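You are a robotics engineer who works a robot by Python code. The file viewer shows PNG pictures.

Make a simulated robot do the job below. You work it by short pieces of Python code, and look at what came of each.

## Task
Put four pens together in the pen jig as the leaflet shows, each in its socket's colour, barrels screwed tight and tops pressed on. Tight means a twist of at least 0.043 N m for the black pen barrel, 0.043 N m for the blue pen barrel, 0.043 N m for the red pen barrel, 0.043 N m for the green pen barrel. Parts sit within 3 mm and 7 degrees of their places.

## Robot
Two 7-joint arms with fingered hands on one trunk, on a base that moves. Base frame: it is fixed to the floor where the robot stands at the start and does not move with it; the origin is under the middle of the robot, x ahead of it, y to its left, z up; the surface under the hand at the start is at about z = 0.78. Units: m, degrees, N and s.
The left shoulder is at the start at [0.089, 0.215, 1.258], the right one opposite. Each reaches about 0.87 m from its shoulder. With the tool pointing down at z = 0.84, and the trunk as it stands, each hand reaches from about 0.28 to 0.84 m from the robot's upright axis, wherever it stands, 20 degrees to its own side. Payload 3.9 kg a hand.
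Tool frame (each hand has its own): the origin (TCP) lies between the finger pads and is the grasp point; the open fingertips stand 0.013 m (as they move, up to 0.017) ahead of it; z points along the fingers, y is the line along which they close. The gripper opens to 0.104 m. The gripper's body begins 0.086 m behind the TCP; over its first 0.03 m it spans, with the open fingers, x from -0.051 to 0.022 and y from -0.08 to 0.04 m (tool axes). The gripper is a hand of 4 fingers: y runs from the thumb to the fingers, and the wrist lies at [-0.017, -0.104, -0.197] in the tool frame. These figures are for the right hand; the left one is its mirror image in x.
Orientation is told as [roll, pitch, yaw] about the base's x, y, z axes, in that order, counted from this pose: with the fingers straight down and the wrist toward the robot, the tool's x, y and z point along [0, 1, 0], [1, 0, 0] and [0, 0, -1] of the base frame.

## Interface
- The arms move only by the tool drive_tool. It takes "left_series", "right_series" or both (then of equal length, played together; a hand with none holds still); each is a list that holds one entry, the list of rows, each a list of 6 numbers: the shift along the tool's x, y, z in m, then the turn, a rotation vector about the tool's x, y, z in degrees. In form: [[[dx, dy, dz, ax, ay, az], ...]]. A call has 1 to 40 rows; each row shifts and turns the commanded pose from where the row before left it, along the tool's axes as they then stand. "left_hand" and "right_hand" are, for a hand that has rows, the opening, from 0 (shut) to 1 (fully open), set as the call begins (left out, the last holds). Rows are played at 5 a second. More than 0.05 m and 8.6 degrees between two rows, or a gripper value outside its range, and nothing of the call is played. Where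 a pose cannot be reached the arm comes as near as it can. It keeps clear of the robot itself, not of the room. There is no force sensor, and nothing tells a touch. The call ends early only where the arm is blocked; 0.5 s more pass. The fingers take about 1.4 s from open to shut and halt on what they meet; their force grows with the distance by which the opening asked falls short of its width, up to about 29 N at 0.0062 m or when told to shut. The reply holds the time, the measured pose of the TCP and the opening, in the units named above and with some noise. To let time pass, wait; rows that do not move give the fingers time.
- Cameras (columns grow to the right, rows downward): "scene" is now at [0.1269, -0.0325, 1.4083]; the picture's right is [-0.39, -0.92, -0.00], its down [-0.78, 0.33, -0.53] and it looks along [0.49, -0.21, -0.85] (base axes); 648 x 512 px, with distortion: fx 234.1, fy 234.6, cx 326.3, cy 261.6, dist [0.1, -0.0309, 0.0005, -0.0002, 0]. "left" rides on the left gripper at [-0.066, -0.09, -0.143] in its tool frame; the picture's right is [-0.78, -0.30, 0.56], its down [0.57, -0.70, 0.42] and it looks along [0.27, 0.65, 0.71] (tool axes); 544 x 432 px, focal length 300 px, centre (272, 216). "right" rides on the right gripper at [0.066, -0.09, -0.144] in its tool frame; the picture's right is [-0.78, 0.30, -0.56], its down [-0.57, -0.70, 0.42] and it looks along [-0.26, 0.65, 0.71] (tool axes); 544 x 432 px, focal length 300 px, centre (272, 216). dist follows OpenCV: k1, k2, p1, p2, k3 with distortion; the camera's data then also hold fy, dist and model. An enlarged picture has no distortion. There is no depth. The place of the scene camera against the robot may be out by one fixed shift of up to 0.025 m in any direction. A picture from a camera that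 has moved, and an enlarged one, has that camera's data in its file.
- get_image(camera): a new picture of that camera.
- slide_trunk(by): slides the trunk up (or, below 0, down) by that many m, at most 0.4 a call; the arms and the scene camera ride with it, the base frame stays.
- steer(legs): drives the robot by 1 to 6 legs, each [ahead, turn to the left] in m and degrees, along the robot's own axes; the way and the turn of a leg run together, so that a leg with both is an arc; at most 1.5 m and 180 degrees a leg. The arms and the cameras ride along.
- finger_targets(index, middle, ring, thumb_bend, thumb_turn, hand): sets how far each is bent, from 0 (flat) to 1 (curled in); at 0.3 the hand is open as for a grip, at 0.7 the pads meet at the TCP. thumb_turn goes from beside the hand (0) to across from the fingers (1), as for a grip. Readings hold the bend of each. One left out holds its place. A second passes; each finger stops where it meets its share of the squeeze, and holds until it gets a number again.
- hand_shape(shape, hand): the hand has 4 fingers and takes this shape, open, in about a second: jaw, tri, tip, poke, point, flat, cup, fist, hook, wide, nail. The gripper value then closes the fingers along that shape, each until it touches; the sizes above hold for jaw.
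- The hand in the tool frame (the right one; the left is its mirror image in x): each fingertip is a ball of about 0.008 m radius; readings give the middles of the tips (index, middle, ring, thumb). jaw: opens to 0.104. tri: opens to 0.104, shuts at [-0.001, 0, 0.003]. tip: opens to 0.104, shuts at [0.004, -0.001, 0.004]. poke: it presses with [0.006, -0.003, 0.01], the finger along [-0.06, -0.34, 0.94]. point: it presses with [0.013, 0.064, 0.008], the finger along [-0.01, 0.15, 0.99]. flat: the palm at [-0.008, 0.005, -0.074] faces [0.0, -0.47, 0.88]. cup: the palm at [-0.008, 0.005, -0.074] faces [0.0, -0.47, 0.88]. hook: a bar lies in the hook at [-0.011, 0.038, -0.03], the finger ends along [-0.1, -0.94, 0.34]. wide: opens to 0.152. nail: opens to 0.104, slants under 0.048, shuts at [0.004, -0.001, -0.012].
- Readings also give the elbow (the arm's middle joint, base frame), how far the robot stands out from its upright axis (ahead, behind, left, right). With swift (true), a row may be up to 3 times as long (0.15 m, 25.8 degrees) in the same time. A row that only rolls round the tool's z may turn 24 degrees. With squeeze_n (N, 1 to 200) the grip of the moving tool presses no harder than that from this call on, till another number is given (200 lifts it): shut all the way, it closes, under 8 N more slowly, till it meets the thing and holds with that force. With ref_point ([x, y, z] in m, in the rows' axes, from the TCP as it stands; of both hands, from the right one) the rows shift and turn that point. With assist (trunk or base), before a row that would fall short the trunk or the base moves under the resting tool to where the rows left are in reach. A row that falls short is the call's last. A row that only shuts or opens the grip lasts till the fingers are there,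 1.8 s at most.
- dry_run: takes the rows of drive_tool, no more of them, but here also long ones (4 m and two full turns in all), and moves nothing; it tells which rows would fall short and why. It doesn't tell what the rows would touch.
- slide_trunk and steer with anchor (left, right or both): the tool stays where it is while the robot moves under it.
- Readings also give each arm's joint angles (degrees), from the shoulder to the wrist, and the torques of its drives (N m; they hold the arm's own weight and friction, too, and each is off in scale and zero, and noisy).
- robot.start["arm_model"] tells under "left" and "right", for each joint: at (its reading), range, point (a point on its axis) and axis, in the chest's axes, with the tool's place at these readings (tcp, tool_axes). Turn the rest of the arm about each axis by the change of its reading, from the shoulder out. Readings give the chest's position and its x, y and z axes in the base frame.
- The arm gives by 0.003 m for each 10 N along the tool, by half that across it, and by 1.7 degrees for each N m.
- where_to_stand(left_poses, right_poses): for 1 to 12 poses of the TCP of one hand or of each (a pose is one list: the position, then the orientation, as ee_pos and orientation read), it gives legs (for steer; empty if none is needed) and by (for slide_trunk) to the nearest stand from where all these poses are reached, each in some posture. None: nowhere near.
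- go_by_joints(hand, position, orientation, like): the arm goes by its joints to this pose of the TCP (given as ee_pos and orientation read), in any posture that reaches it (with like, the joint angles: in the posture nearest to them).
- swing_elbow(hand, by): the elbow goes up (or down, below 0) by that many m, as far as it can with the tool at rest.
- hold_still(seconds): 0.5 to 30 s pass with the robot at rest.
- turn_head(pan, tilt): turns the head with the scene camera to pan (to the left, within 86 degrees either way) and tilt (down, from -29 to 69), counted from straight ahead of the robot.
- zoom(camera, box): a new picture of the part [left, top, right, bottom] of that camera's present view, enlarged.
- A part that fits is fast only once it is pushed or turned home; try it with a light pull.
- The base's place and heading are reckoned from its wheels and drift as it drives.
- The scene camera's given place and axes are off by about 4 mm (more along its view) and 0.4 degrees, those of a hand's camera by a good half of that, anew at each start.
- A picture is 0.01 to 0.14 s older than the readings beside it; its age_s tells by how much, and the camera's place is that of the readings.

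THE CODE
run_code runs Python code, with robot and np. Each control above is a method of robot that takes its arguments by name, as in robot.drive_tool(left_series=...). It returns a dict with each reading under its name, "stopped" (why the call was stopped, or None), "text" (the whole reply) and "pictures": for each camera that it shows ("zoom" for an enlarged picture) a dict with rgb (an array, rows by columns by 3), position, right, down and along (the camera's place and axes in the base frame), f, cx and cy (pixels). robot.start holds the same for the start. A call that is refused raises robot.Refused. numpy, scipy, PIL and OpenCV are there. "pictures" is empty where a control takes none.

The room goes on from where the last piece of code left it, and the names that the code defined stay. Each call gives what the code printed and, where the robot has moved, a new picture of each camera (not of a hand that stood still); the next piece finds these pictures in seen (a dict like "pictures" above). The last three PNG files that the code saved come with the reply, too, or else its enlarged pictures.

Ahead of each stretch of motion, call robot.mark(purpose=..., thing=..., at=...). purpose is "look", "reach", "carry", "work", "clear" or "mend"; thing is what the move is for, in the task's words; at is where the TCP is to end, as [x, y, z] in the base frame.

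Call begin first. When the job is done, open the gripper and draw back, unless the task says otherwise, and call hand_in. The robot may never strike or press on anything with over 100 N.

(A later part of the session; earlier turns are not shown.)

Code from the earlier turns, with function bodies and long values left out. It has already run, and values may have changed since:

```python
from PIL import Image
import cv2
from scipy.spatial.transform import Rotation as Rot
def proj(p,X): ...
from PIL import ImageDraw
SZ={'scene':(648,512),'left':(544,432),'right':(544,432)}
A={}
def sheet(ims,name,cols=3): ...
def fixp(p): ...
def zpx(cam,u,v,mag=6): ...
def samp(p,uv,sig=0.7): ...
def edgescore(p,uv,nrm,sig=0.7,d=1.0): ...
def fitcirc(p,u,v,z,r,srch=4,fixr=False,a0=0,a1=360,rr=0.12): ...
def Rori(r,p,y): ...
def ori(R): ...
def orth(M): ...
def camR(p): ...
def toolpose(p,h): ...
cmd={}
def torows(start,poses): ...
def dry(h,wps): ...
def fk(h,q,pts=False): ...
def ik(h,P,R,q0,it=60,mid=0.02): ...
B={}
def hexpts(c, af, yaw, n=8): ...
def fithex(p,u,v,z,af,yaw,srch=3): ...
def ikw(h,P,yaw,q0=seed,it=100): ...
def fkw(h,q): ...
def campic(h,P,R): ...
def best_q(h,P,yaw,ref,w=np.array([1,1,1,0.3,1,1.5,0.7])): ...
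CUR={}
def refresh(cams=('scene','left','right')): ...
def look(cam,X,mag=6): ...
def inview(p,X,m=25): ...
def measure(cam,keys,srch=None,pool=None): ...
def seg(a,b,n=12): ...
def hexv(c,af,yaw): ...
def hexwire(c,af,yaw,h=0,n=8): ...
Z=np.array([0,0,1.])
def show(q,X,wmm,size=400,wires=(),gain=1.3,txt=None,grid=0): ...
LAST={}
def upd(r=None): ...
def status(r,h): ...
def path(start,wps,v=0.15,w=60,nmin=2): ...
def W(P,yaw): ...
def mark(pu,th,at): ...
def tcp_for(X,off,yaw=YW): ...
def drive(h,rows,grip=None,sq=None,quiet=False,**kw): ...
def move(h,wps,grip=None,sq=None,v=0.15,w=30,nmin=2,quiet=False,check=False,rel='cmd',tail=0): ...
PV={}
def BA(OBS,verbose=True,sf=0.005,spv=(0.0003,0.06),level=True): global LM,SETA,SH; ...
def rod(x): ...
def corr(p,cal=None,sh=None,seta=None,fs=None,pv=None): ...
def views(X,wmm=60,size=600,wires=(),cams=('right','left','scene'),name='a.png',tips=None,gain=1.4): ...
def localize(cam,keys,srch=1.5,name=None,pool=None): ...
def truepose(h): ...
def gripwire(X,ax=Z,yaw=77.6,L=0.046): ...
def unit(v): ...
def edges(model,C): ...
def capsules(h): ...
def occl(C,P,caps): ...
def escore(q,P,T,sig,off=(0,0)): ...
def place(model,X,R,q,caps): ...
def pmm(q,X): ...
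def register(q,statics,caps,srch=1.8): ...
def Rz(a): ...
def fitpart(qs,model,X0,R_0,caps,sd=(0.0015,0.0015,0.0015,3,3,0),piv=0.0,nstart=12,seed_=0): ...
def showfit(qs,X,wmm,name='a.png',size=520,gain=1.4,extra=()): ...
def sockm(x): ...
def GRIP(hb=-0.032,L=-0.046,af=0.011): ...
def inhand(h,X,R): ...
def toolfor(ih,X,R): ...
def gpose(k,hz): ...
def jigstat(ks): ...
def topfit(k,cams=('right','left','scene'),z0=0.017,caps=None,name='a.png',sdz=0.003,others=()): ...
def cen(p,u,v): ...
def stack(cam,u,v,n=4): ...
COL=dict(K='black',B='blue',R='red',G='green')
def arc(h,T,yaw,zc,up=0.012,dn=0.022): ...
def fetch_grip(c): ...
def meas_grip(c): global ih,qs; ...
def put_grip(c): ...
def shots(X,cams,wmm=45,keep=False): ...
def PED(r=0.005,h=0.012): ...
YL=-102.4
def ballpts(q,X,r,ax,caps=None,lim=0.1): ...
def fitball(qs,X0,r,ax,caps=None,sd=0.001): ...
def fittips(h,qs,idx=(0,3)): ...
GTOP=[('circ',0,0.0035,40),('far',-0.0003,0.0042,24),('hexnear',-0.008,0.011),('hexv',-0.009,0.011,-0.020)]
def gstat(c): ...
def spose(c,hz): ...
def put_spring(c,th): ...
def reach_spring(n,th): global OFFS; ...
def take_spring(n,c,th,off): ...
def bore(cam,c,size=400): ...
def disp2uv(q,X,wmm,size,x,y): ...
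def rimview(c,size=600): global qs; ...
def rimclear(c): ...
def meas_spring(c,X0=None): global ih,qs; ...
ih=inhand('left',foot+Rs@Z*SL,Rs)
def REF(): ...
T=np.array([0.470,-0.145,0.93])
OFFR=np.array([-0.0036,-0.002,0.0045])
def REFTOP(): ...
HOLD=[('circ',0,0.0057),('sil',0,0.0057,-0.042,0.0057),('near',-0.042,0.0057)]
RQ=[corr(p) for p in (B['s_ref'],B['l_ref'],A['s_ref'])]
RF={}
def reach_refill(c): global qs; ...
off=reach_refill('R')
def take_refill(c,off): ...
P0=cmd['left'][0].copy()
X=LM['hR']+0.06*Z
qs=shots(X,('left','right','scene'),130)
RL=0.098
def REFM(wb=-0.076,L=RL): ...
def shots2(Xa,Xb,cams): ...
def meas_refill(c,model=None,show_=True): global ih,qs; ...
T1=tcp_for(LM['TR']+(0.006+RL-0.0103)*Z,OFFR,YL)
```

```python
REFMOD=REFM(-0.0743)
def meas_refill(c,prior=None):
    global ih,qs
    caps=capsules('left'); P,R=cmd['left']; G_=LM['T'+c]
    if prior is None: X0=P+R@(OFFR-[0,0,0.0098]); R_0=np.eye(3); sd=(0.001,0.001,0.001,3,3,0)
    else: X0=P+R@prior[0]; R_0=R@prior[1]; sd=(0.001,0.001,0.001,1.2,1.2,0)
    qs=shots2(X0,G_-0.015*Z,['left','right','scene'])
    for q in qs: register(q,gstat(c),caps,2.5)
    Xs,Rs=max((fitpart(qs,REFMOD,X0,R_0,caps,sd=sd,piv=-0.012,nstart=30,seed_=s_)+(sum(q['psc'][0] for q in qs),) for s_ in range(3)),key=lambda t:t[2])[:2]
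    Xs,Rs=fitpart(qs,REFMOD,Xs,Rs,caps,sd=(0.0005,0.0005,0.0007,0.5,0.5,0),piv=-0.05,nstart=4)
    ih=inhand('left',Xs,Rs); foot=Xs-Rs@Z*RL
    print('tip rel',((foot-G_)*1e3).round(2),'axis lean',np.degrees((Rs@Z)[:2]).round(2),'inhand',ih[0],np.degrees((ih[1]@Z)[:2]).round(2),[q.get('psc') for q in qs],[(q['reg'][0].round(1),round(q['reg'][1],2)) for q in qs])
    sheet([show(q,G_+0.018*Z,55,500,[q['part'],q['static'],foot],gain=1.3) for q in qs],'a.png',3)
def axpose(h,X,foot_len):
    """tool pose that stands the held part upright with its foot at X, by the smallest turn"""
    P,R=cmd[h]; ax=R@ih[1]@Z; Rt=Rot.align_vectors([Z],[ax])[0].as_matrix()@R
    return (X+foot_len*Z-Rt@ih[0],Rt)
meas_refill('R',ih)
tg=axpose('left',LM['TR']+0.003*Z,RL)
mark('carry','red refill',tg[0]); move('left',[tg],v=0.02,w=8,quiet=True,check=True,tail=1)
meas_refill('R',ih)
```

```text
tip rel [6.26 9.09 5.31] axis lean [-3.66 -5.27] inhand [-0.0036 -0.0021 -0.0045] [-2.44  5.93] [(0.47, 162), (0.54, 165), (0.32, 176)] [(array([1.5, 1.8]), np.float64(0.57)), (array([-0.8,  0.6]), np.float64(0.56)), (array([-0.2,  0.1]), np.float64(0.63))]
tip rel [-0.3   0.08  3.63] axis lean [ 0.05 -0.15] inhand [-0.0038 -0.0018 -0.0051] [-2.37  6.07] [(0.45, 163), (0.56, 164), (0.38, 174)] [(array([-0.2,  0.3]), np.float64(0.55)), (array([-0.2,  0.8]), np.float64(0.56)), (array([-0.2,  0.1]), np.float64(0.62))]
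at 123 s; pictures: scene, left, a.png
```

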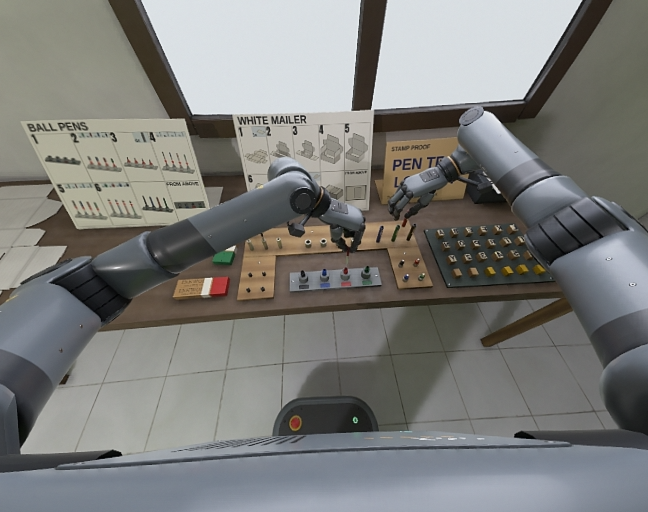

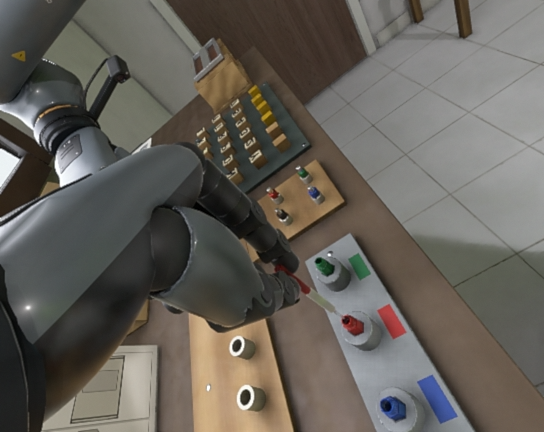

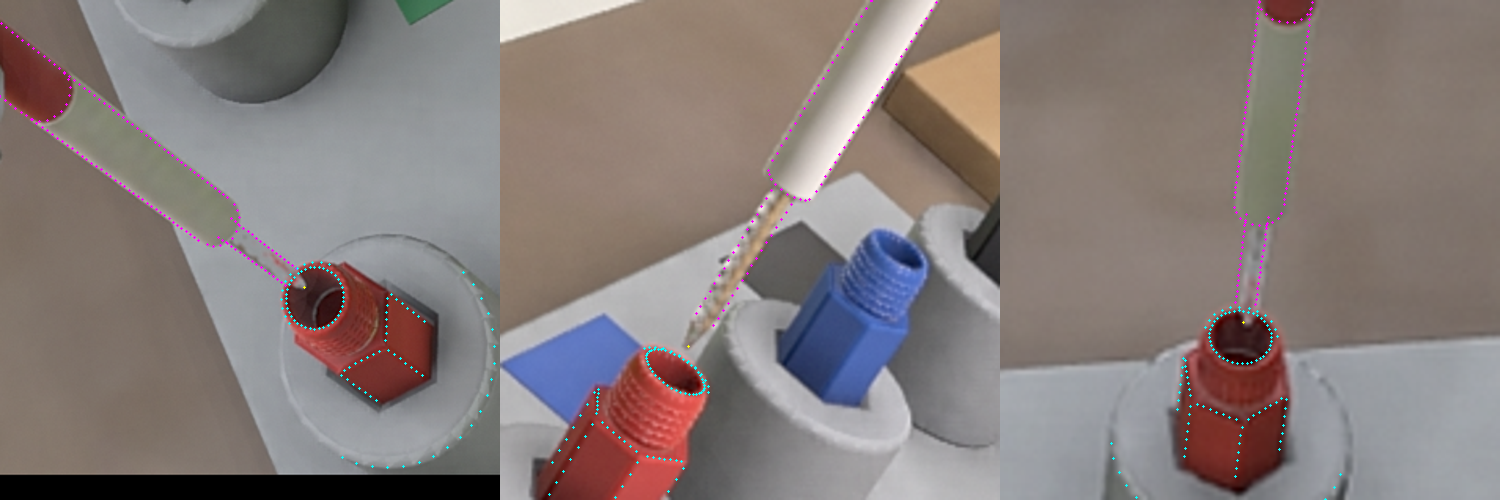

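```python
def put_refill(c,depth=0.036):
    th=COL[c]+' refill'; G_=LM['T'+c]
    mark('carry',th,axpose('left',G_-depth*Z,RL)[0])
    w=[axpose('left',G_+d*Z,RL) for d in (-0.004,-0.02,-depth)]
    move('left',w,v=0.025,w=8,quiet=True,tail=1)
    P,R=cmd['left']; mark('clear',th,P+0.03*Z)
    drive('left',[[0.]*6],grip=0.16,quiet=True)
def refill_height(c,cams=('left','right','scene'),h0=0.055,name='b.png',caps=None):
    G_=LM['T'+c]; qs=shots2(G_+h0*Z,G_-0.015*Z,cams); caps=caps or capsules('left')
    for q in qs: register(q,gstat(c),caps,2.5)
    m=[('far',-0.0006,0.0025,24),('circ',0,0.0019,20),('sil',-0.002,0.0027,-0.048,0.0027),('near',-0.036,0.0027,40)]
    X,R=max((fitpart(qs,m,G_+(h0+d)*Z,np.eye(3),caps,sd=(0.001,0.001,0.002,1.5,1.5,0),piv=-0.05)+(sum(q['psc'][0] for q in qs),) for d in (-0.004,0,0.004,0.008)),key=lambda t:t[2])[:2]
    X,R=fitpart(qs,m,X,R,caps,sd=(0.0005,0.0005,0.0007,0.5,0.5,0),piv=-0.03,nstart=4)
    print(c,'refill top rel grip',((X-G_)*1e3).round(2),'lean',np.degrees((R@Z)[:2]).round(2),[q['psc'] for q in qs]); LM['F'+c]=X; RF['in'+c]=(X,R)
    if name: sheet([show(q,G_+0.025*Z,75,420,[q['part'],q['static']],gain=1.3) for q in qs],name,3)
put_refill('R'); refill_height('R')
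```

```text
R refill top rel grip [-0.88 -0.36 46.24] lean [-0.53 -1.06] [(0.09, 120), (0.15, 121), (0.14, 144)]
at 127 s; pictures: scene, left, b.png
```

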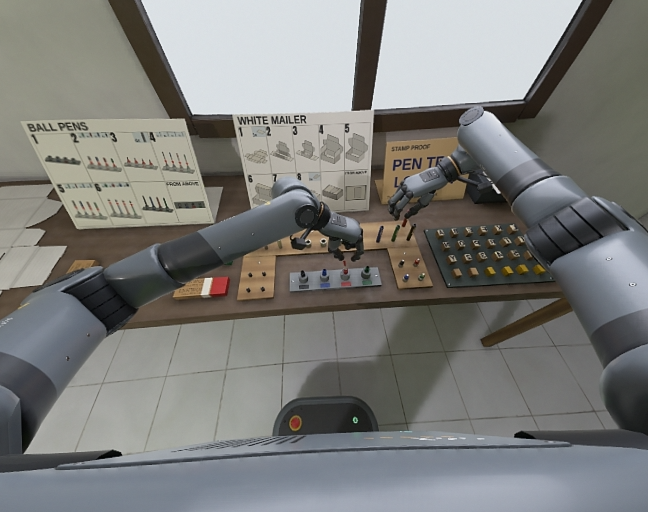

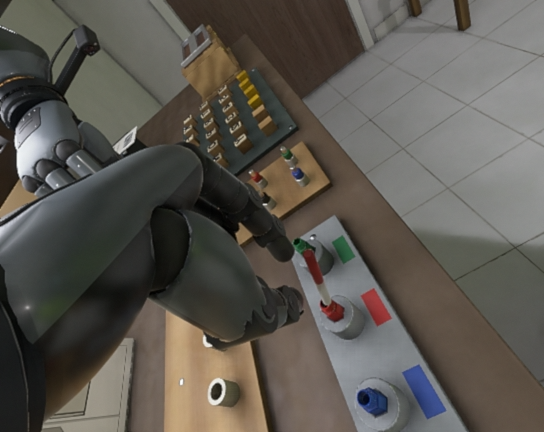

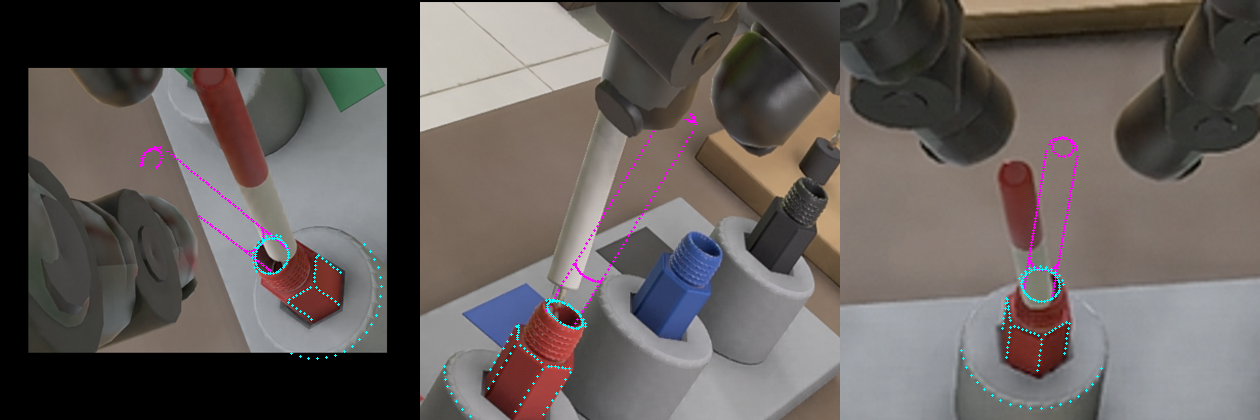

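```python
G_=LM['TR']; caps=capsules('left')
qs=shots2(G_+0.078*Z+[-0.025,0.005,0],G_-0.018*Z,('left','right','scene'))
for q in qs: register(q,gstat('R'),caps,2.5)
m=[('far',-0.0006,0.0025,24),('circ',0,0.0019,20),('sil',-0.002,0.0027,-0.073,0.0027),('near',-0.036,0.0027,40),('near',-0.0743,0.0026,30)]
best=None
for lx in (-10,-14,-18):
  for ly in (0,4,8):
    ax=unit([np.tan(np.radians(lx)),np.tan(np.radians(ly)),1]); R_=Rot.align_vectors([ax],[Z])[0].as_matrix()
    X,R=fitpart(qs,m,G_+[-0.002,0.001,0]+ax*0.078,R_,caps,sd=(0.001,0.001,0.002,2,2,0),piv=-0.074); sc=sum(q['psc'][0] for q in qs)
    if best is None or sc>best[0]: best=(sc,X,R)
X,R=fitpart(qs,m,best[1],best[2],caps,sd=(0.0005,0.0005,0.0007,0.5,0.5,0),piv=-0.04,nstart=4)
print('top',(X-G_)*1e3,'tip',(X-R@Z*RL-G_)*1e3,'lean',np.degrees((R@Z)[:2]),[q['psc'] for q in qs]); STK=(X,R)
sheet([show(q,G_+0.03*Z+[-0.01,0,0],95,600,[q['part'],q['static']],gain=1.3) for q in qs],'a.png',3)
q2=shots(G_,('left','right','scene'),30); sheet([show(q,G_,24,500,gain=1.7) for q in q2],'b.png',3)
```

```text
top [-20.5802  17.3578  74.5431] tip [  2.347   -2.4251 -18.6608] lean [-13.4044  11.5661] [(0.59, 207), (0.38, 77), (0.58, 207)]
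at 127 s; pictures: a.png, b.png
```

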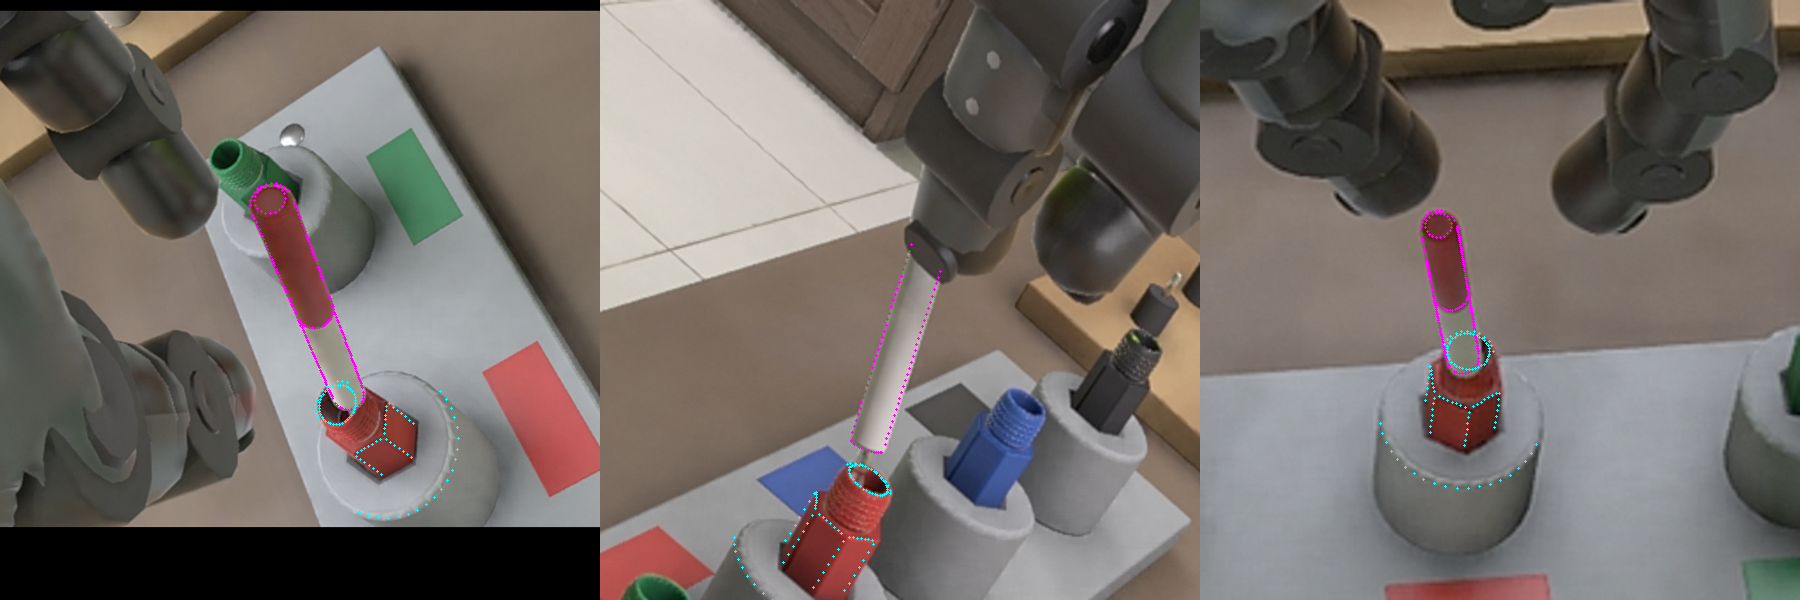

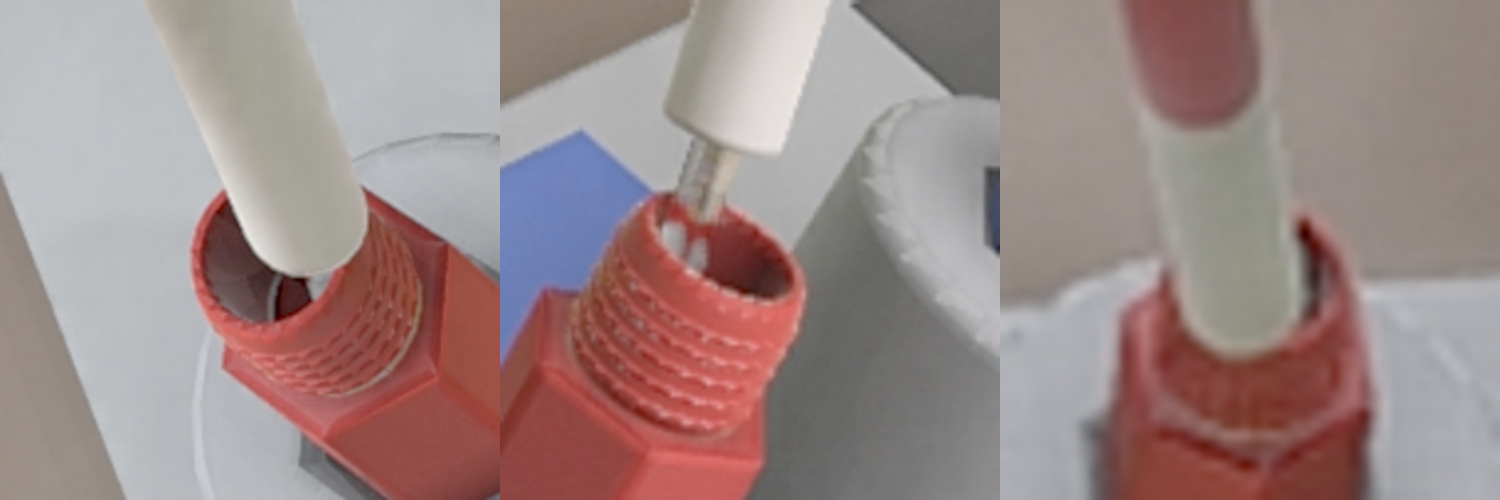

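```python
RNAT=cmd['left'][1].copy(); IHR=(ih[0].copy(),ih[1].copy()); print(ori(RNAT),IHR[0])
X,R=STK; ax=R@Z
Rg=Rot.align_vectors([ax],[Z])[0].as_matrix()@RNAT
OFFP=np.array([-0.0036,-0.0018,0.0048])
Pg=X-0.012*ax-Rg@OFFP
print(Pg,ori(Rg),cmd['left'][0])
# distance of the fingertips to the refill along the way
P0,R0_=cmd['left']; tips=np.array(LAST['left']['left_fingertips'])[[0,3]]
mid=(P0+np.array([-0.004,0.002,0.030]),Rot.align_vectors([unit(ax+2*Z)],[Z])[0].as_matrix()@RNAT)
wps=[mid,(Pg+0.024*ax,Rg)]
for P,Rr in path(cmd['left'],wps+[(Pg,Rg)],0.06,20):
    d=[]
    for t in tips:
        c=P+Rr@t; s_=np.clip((X-c)@ax,0,RL); d.append(np.linalg.norm(X-s_*ax-c)*1e3)
    print(np.round(d,1),end=' ')
print(robot.dry_run(left_series=[torows(cmd['left'],path(cmd['left'],wps+[(Pg,Rg)],0.06,20))])['text'][:200])
for P,dy in [((0.382,-0.263,0.935),-22),((0.385,-0.25,0.935),-22),((0.40,-0.25,0.935),-12)]:
    Rr=Rz(dy)@RNAT; c=campic('left',P,Rr)
    print(c['position'],[(k,proj(c,LM['T'+k])[0].round(),round(np.degrees(np.arccos(unit(c['position']-LM['T'+k])[2])),1)) for k in 'BRG'])
```

```text
[  -2.38     -6.08   -102.2805] [-0.0038 -0.0018 -0.0051]
[ 0.3641 -0.1708  0.9027] [  13.8948  -14.3231 -105.1894] [ 0.3827 -0.1879  0.8908]
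[30.3 21.2] [31.8 22.5] [33.8 24.1] [35.1 24.7] [31.8 21.4] [26.7 17.9] [23.3 18.3] [19.3 17.2] [16.9 15.8] [17.1 15.6] [17.2 15.4] every row is in reach
left fingertips at the last pose, as now bent (base frame): [[0.354, -0.183, 0.9], [0.368, -0.156, 0.947], [0.386, -0.153, 0.958], [0.369, -0.155, 0.896]]
[ 0.3913 -0.1423  1.0707] [('B', array([574., 489.]), np.float64(4.4)), ('R', array([447., 382.]), np.float64(10.5)), ('G', array([370., 317.]), np.float64(24.2))]
[ 0.3943 -0.1293  1.0707] [('B', array([540., 460.]), np.float64(1.3)), ('R', array([428., 365.]), np.float64(13.6)), ('G', array([358., 307.]), np.float64(26.8))]
[ 0.3882 -0.1295  1.0707] [('B', array([534., 473.]), np.float64(1.7)), ('R', array([434., 363.]), np.float64(13.3)), ('G', array([372., 295.]), np.float64(26.5))]
at 127 s; pictures: scene
```

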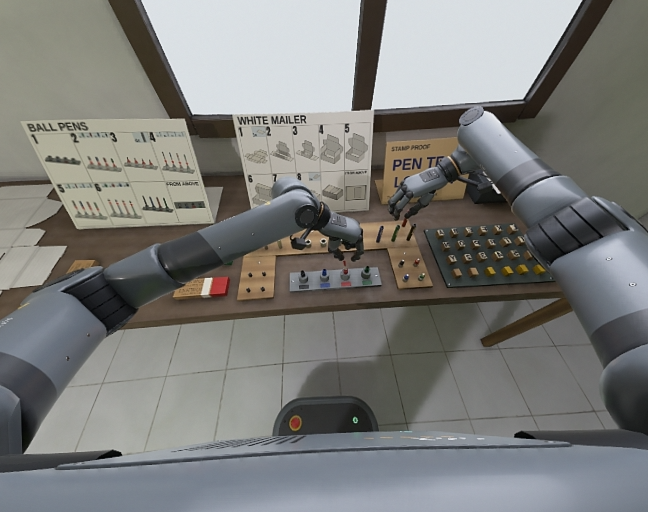

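```python
def mind(wps):
    out=[]
    for P,Rr in path(cmd['left'],wps,0.02,10):
        out.append([np.linalg.norm(X-np.clip((X-(P+Rr@t))@ax,0,RL)*ax-(P+Rr@t))*1e3 for t in tips])
    return np.min(out,0)
w1=[(Pg,Rg)]; w2=[(Pg+Rg@[0.010,0,-0.002],Rg),(Pg,Rg)]
print(mind(w1),mind(w2))
wps=w1 if mind(w1).min()>14 else w2
mark('mend','red refill (leaning on the rim)',Pg)
move('left',wps,v=0.04,w=20,quiet=True,check=True,tail=1)
caps=capsules('left')
qs=shots(X-0.02*ax,('left','right','scene'),75)
for q in qs: register(q,[([('far',-0.0006,0.0025,24),('sil',-0.002,0.0027,-0.06,0.0027),('near',-0.036,0.0027,30)],X,R)],caps,3.5)
print([(q['reg'][0].round(1),round(q['reg'][1],2)) for q in qs])
tp=fittips('left',[q for q in qs if q['reg'][1]>0.4]); showfit(qs,X-0.015*ax,65,'a.png',size=450)
P,Rr=cmd['left']; off=Rr.T@((tp[0]+tp[1])/2-P); print(off*1e3)
```

```text
[17.2295 14.6587] [16.5477 15.4353]
[(array([ 0.1, -0.3]), np.float64(0.54)), (array([-0.9,  0.6]), np.float64(0.64)), (array([-0. ,  0.9]), np.float64(0.62))]
 tip 0 seen in tool [-8.3 13.6  4.8] read [-7.6 15.2  3.7] 34.1
 tip 3 seen in tool [  0.  -19.3   2.7] read [ -0.4 -16.7   2.2] 34.6
[-4.1244 -2.8406  3.7558]
at 129 s; pictures: scene, left, a.png
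```

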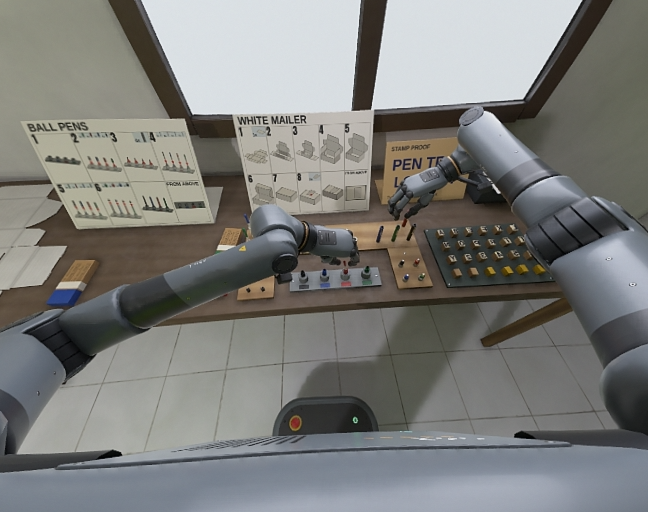

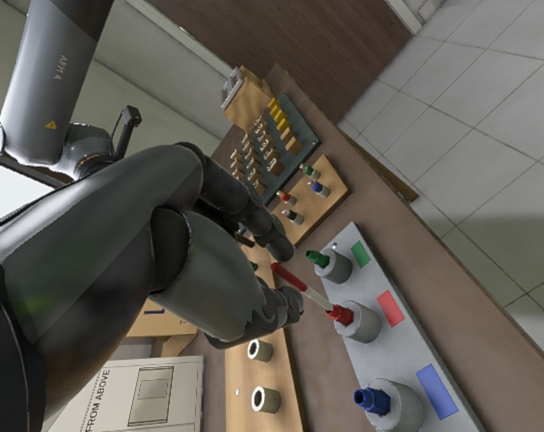

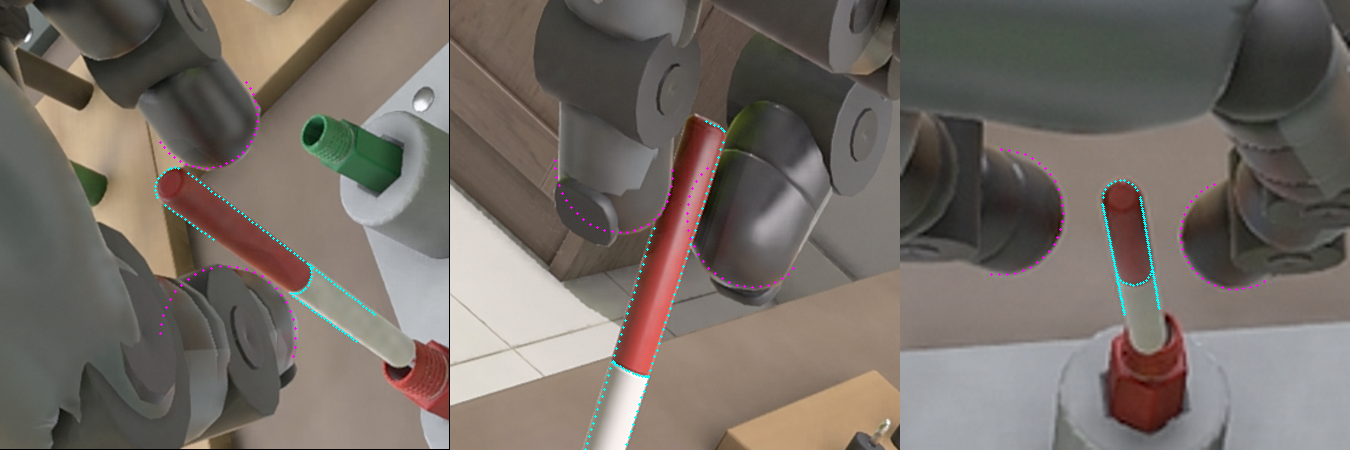

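```python
mark('mend','red refill',Pg)
drive('left',[[0.0002,0.0008,0,0,0,0],[0.]*6],grip=0,sq=5)
P1,R1=cmd['left']
TL=np.array([0.382,-0.272,0.945]); RLk=Rori(0,0,-124)
c=campic('left',TL,RLk); print([(k,proj(c,LM['T'+k])[0].round(),round(np.degrees(np.arccos(unit(c['position']-LM['T'+k])[2])),1)) for k in 'BRG'])
mark('look','spring in the red grip',TL)
wps=[(P1+0.028*ax,R1),(P1+0.042*ax+[0.008,-0.008,0.004],Rot.align_vectors([unit(ax+0.6*Z)],[Z])[0].as_matrix()@RNAT),(TL,RLk)]
print(min((P+Rr@(IHR[0]-IHR[1]@Z*RL))[2] for P,Rr in path(cmd['left'],wps,0.07,25)[5:]))
move('left',wps,v=0.07,w=25,quiet=True,check=True,tail=1)
BORE={}
def bore(cam,c,size=500,depth=0.019,store=True):
    G_=LM['T'+c]; q=corr(look(cam,G_)); d=unit(q['position']-G_); register(q,[(GTOP[:3],G_,Rz(77.6))],None,2.5)
    BORE.setdefault(c,[]).append(q)
    # top-down rectified view of the plane at the spring's top
    n=size; g=(np.arange(n)-n/2+0.5)*0.012/n; xx,yy=np.meshgrid(g,g)
    P=G_-depth*Z+np.stack([-yy.ravel(),-xx.ravel(),0*xx.ravel()],1); uv=proj(q,P).astype(np.float32).reshape(n,n,2)
    im=cv2.remap((255*(q['rgb']/255.)**(1/2.0)).astype(np.uint8),uv[...,0],uv[...,1],cv2.INTER_CUBIC); im=Image.fromarray(im); dr=ImageDraw.Draw(im)
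    for r_,col in ((0.0022,(255,0,255)),):
        for a in np.linspace(0,6.283,24,endpoint=False):
            x,y=n/2+r_/0.012*n*np.cos(a),n/2+r_/0.012*n*np.sin(a); dr.ellipse([x-1,y-1,x+1,y+1],fill=col)
    dr.line([n/2-5,n/2,n/2+5,n/2],fill=(255,255,0));dr.line([n/2,n/2-5,n/2,n/2+5],fill=(255,255,0))
    dr.text((2,2),'%s cam dir x%.1f y%.1f deg; up=+x left=+y; 12 mm'%(c,*np.degrees(d[:2]/d[2])),fill=(255,255,0)); return im
sheet([bore('left','R',600)],'a.png')
```

```text
left P [ 0.3646 -0.1706  0.9012] ori [  13.89  -14.18 -105.02] w 0.0028 t 130.2 stop None
  tips [[-0.0069, 0.0065, 0.0045], [0.0107, -0.003, -0.0521], [0.0301, -0.0081, -0.0593], [0.0013, -0.0095, 0.0023]] bend [0.7, 0.97, 0.99, 0.68, 1.0] q [32.1, 41.1, -54.9, 118.7, 57.5, -44.8, -26.5]
  meas-cmd mm [ 0.4973  1.0703 -1.7265] [ 0.14 -0.03  0.17]
[('B', array([580., 469.]), np.float64(8.7)), ('R', array([460., 373.]), np.float64(5.5)), ('G', array([382., 311.]), np.float64(18.7))]
0.8527252108518493
at 134 s; pictures: scene, left, a.png
```

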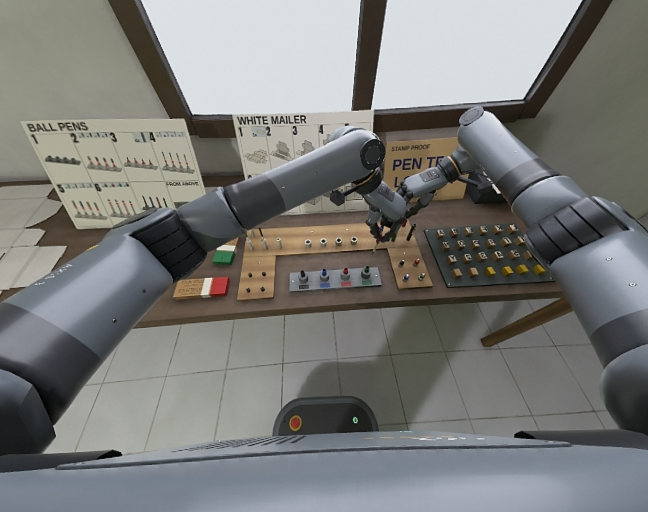

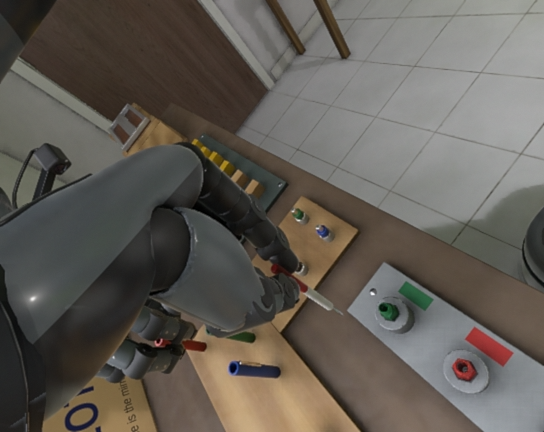

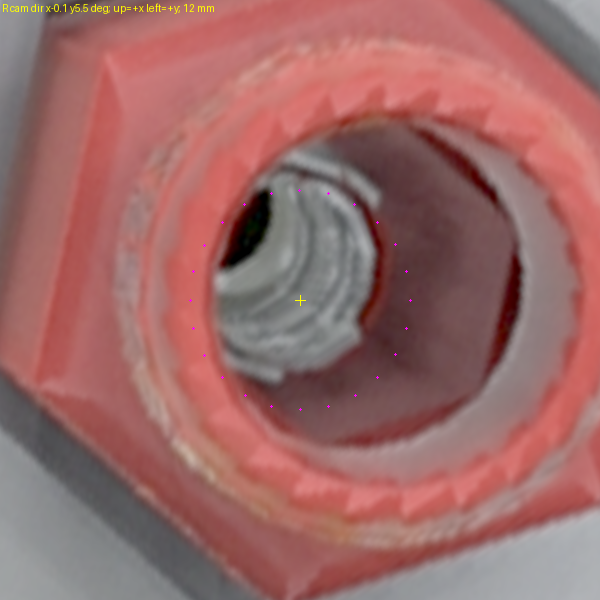

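```python
GR={c:Rz(77.6) for c in 'KBRG'}
def refit_grip(c,cams=('left','right','scene'),caps=None,name='a.png'):
    k='H'+c; qs=shots(LM['T'+c]-0.012*Z,cams,50)
    for q in qs: register(q,[([('near',0.0008,0.0136,60),('circ',0.0008,0.0136,40),('hexnear',0.0008,0.013)],LM[k],Rz(77.6))],caps,2.5)
    X,R=fitpart(qs,[('circ',0,0.0035,40),('far',-0.0003,0.0042,24),('hexnear',-0.008,0.011),('hexv',-0.009,0.011,-0.021)],LM[k]+0.0227*Z,Rz(77.6),caps,sd=(0.0007,0.0007,0.0003,2,2,3),piv=-0.012)
    print(c,'top rel. socket',((X-LM[k])*1e3).round(2),'was',((LM['T'+c]-LM[k])*1e3).round(2),'lean',np.degrees((R@Z)[:2]).round(1),[q['psc'] for q in qs],[(q['reg'][0].round(1),round(q['reg'][1],2)) for q in qs])
    if name: showfit(qs,LM['T'+c]-0.012*Z,42,name,size=500)
    return X,R
Xr,Rr_=refit_grip('R',caps=capsules('left'))
```

```text
R top rel. socket [-1.42  0.03 22.65] was [-0.11  0.16 22.76] lean [-2.1 -0.8] [(0.44, 105), (0.39, 105), (0.59, 105)] [(array([-0.2, -1.3]), np.float64(0.43)), (array([-0.4,  0.2]), np.float64(0.41)), (array([0.4, 0.4]), np.float64(0.54))]
at 134 s; pictures: a.png
```

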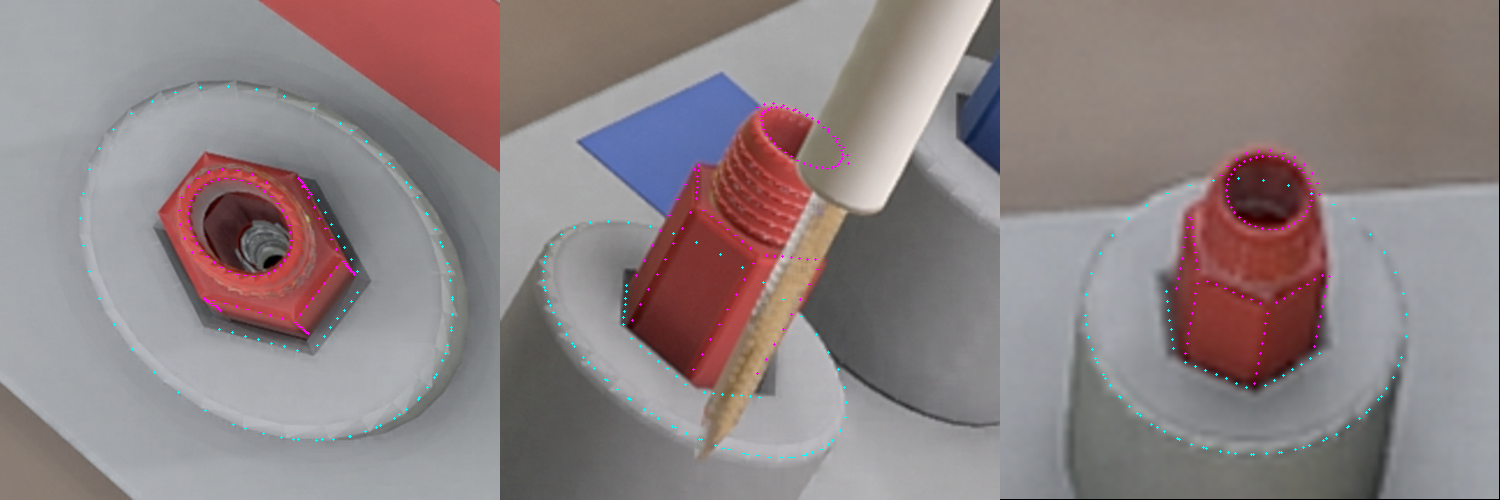

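```python
LM['TR']=Xr; GR['R']=Rot.align_vectors([unit([-0.041,-0.012,1])],[Z])[0].as_matrix()@Rz(77.6)
def gstat(c): return [(GTOP,LM['T'+c],GR[c]),([('near',0.0008,0.0136,40)],LM['H'+c],Rz(77.6))]
def axpose(h,X,foot_len,axis=Z,Rref=None):
    R=cmd[h][1] if Rref is None else Rref; ax=R@ih[1]@Z; Rt=Rot.align_vectors([axis],[ax])[0].as_matrix()@R
    return (X+foot_len*np.array(axis)-Rt@ih[0],Rt)
def rpose(c,d,dxy=(0,0),Rref=None): 
    a=GR[c]@Z; return axpose('left',LM['T'+c]-d*a+[dxy[0],dxy[1],0],RL,a,Rref)
def meas_refill(c,prior=None,wide=False,name='a.png'):
    global ih,qs
    caps=capsules('left'); P,R=cmd['left']; G_=LM['T'+c]; a=GR[c]@Z
    X0=P+R@prior[0]; R_0=R@prior[1]; sd=(0.001,0.001,0.0015,3,3,0) if wide else (0.0008,0.0008,0.0015,1,1,0)
    qs=shots2(X0,G_-0.015*Z,['left','right','scene'])
    for q in qs: register(q,gstat(c),caps,2.5)
    dep=max(0,-(X0-R_0@Z*RL-G_)@a)
    m=[('far',-0.0006,0.0025,24),('circ',0,0.0019,16),('sil',-0.002,0.0027,max(-0.0733,-RL+dep+0.003),0.0027),('near',-0.036,0.0027,50)]
    if dep<0.021: m+=[('near',-0.0743,0.0026,50)]
    if dep<0.016: m+=[('sil',-0.0763,0.0012,-RL+max(0.004,dep+0.003),0.0011)]
    Xs,Rs=max((fitpart(qs,m,X0,R_0,caps,sd=sd,piv=-0.012,nstart=30,seed_=s_)+(sum(q['psc'][0] for q in qs),) for s_ in range(3)),key=lambda t:t[2])[:2]
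    Xs,Rs=fitpart(qs,m,Xs,Rs,caps,sd=(0.0005,0.0005,0.0007,0.5,0.5,0),piv=-0.05,nstart=4)
    ih=inhand('left',Xs,Rs); foot=Xs-Rs@Z*RL; d=-(foot-G_)@a; e=foot-G_+d*a
    print('tip depth %.2f'%(d*1e3),'off axis',(e[:2]*1e3).round(2),'lean',np.degrees((Rs@Z)[:2]).round(2),'inhand',(ih[0]*1e3).round(1),np.degrees((ih[1]@Z)[:2]).round(2),[q.get('psc') for q in qs],[round(q['reg'][1],2) for q in qs])
    if name: sheet([show(q,G_+0.018*Z,55,500,[q['part'],q['static'],foot],gain=1.3) for q in qs],name,3)
    return d,e
ih=(IHR[0]+[0,0,-0.002],IHR[1])
tg=rpose('R',-0.006,Rref=RNAT)
mark('carry','red refill',tg[0])
move('left',[(cmd['left'][0]*0.3+tg[0]*0.7+0.008*Z,Rz(-6)@tg[1]),tg],v=0.08,w=25,quiet=True,check=True,tail=1)
_=meas_refill('R',ih,True)
```

```text
tip depth -5.65 off axis [-1.21 -0.57] lean [-1.71 -0.47] inhand [-3.9 -1.6 -6.7] [-1.79  5.72] [(0.5, 207), (0.57, 191), (0.41, 220)] [np.float64(0.55), np.float64(0.56), np.float64(0.61)]
at 136 s; pictures: scene, left, a.png
```

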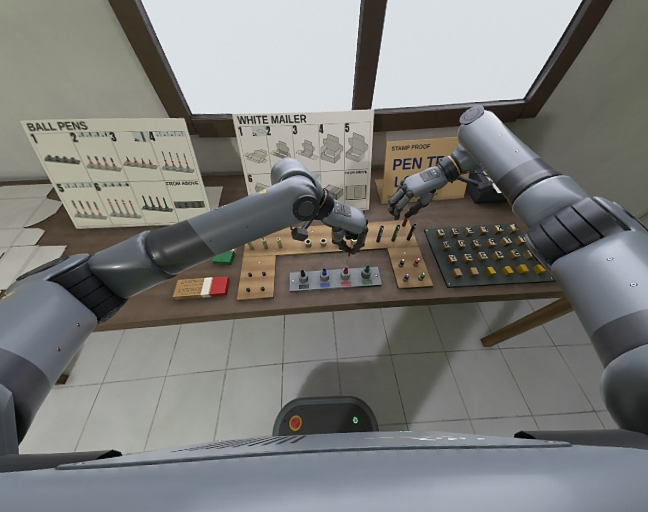

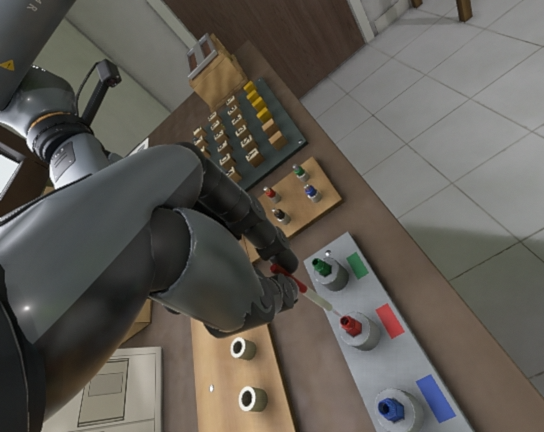

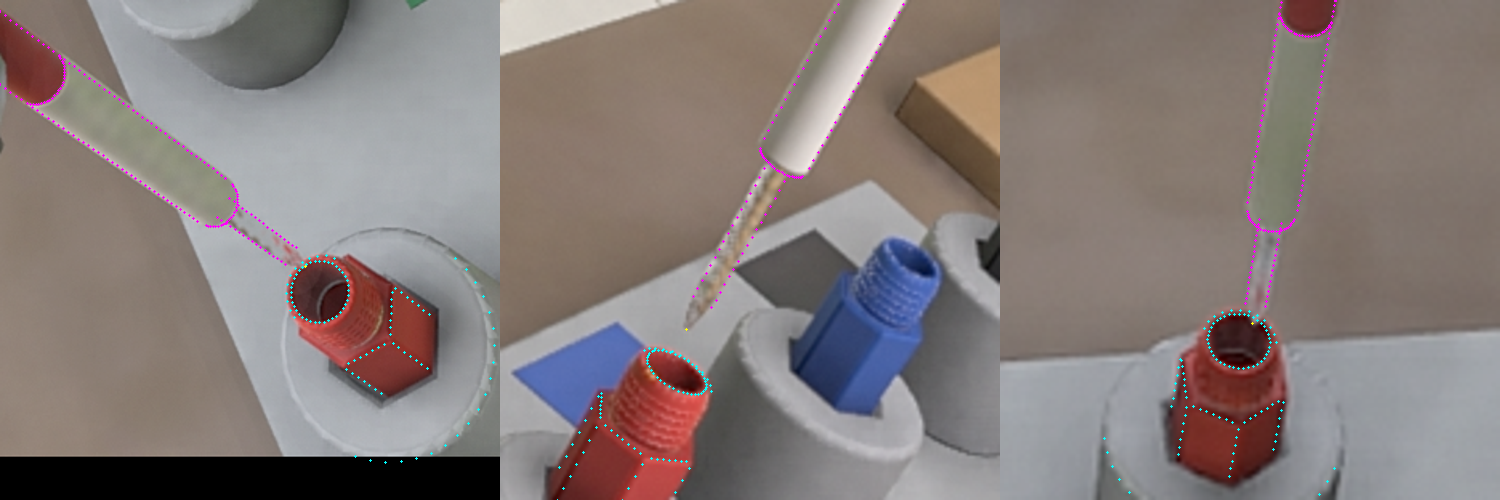

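```python
mark('carry','red refill',rpose('R',0.038)[0])
move('left',[rpose('R',0.0),rpose('R',0.015)],v=0.025,w=8,quiet=True,tail=1)
_=meas_refill('R',ih)
```

```text
tip depth 13.61 off axis [-0.64  0.03] lean [-2.34 -0.58] inhand [-4.6 -1.5 -8.1] [-1.81  5.62] [(0.49, 193), (0.6, 160), (0.39, 194)] [np.float64(0.49), np.float64(0.5), np.float64(0.56)]
at 137 s; pictures: scene, left, a.png
```

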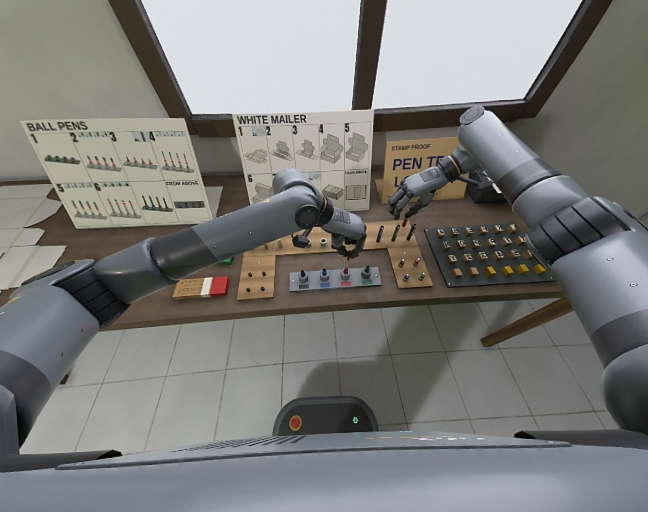

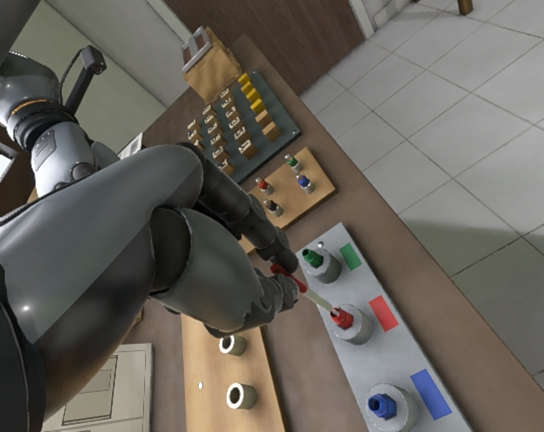

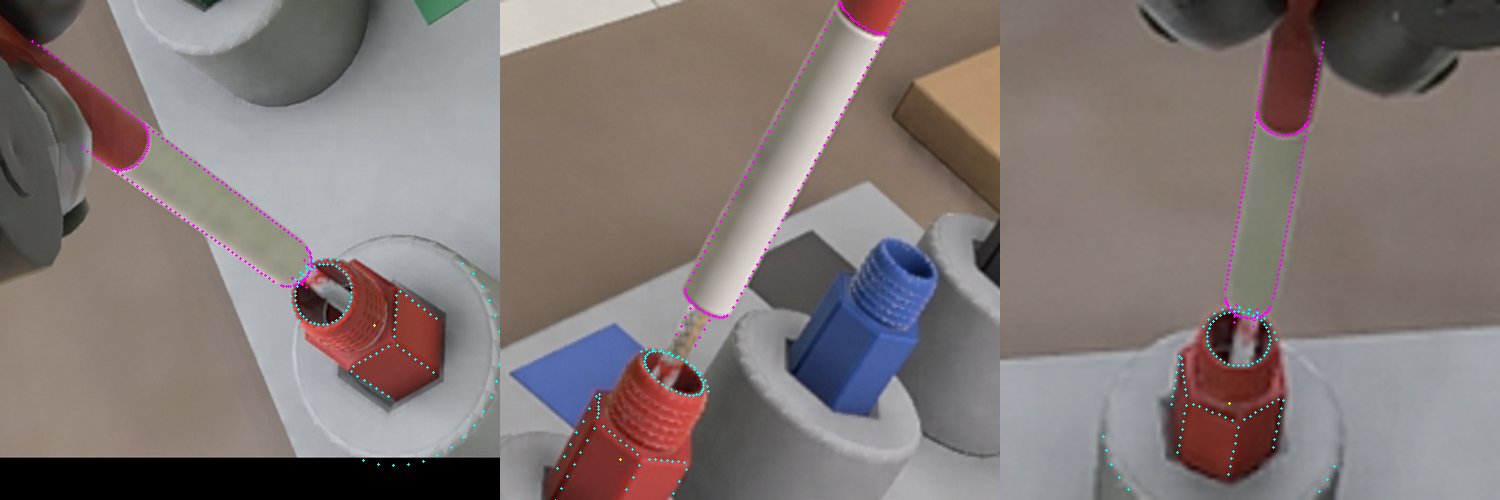

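```python
def campx(h,q,pts):
    uv=proj(q,pts); raw=q['raw']; return (uv-[raw['cx'],raw['cy']])/raw['f']*180   # mm at 0.18 m, rigid with the hand
def slip():
    P,R=cmd['left']; Xs=P+R@ih[0]; a=R@ih[1]@Z; return campx('left',qs[0],[Xs,Xs-0.036*a,Xs-0.074*a]).ravel()
s0=slip()
move('left',[rpose('R',0.0175)],v=0.012,w=8,quiet=True,tail=1)
_=meas_refill('R',ih,name=None); print('slip',(slip()-s0).round(2))
```

```text
tip depth 17.71 off axis [ 0.37 -0.83] lean [-2.07 -0.45] inhand [-3.7 -1.3 -7.9] [-1.59  5.34] [(0.56, 173), (0.61, 154), (0.42, 181)] [np.float64(0.41), np.float64(0.51), np.float64(0.5)]
slip [ 0.06 -0.07  0.02 -0.16 -0.02 -0.24]
at 138 s; pictures: scene, left, 633_zoom.png, 634_zoom.png, 635_zoom.png
```

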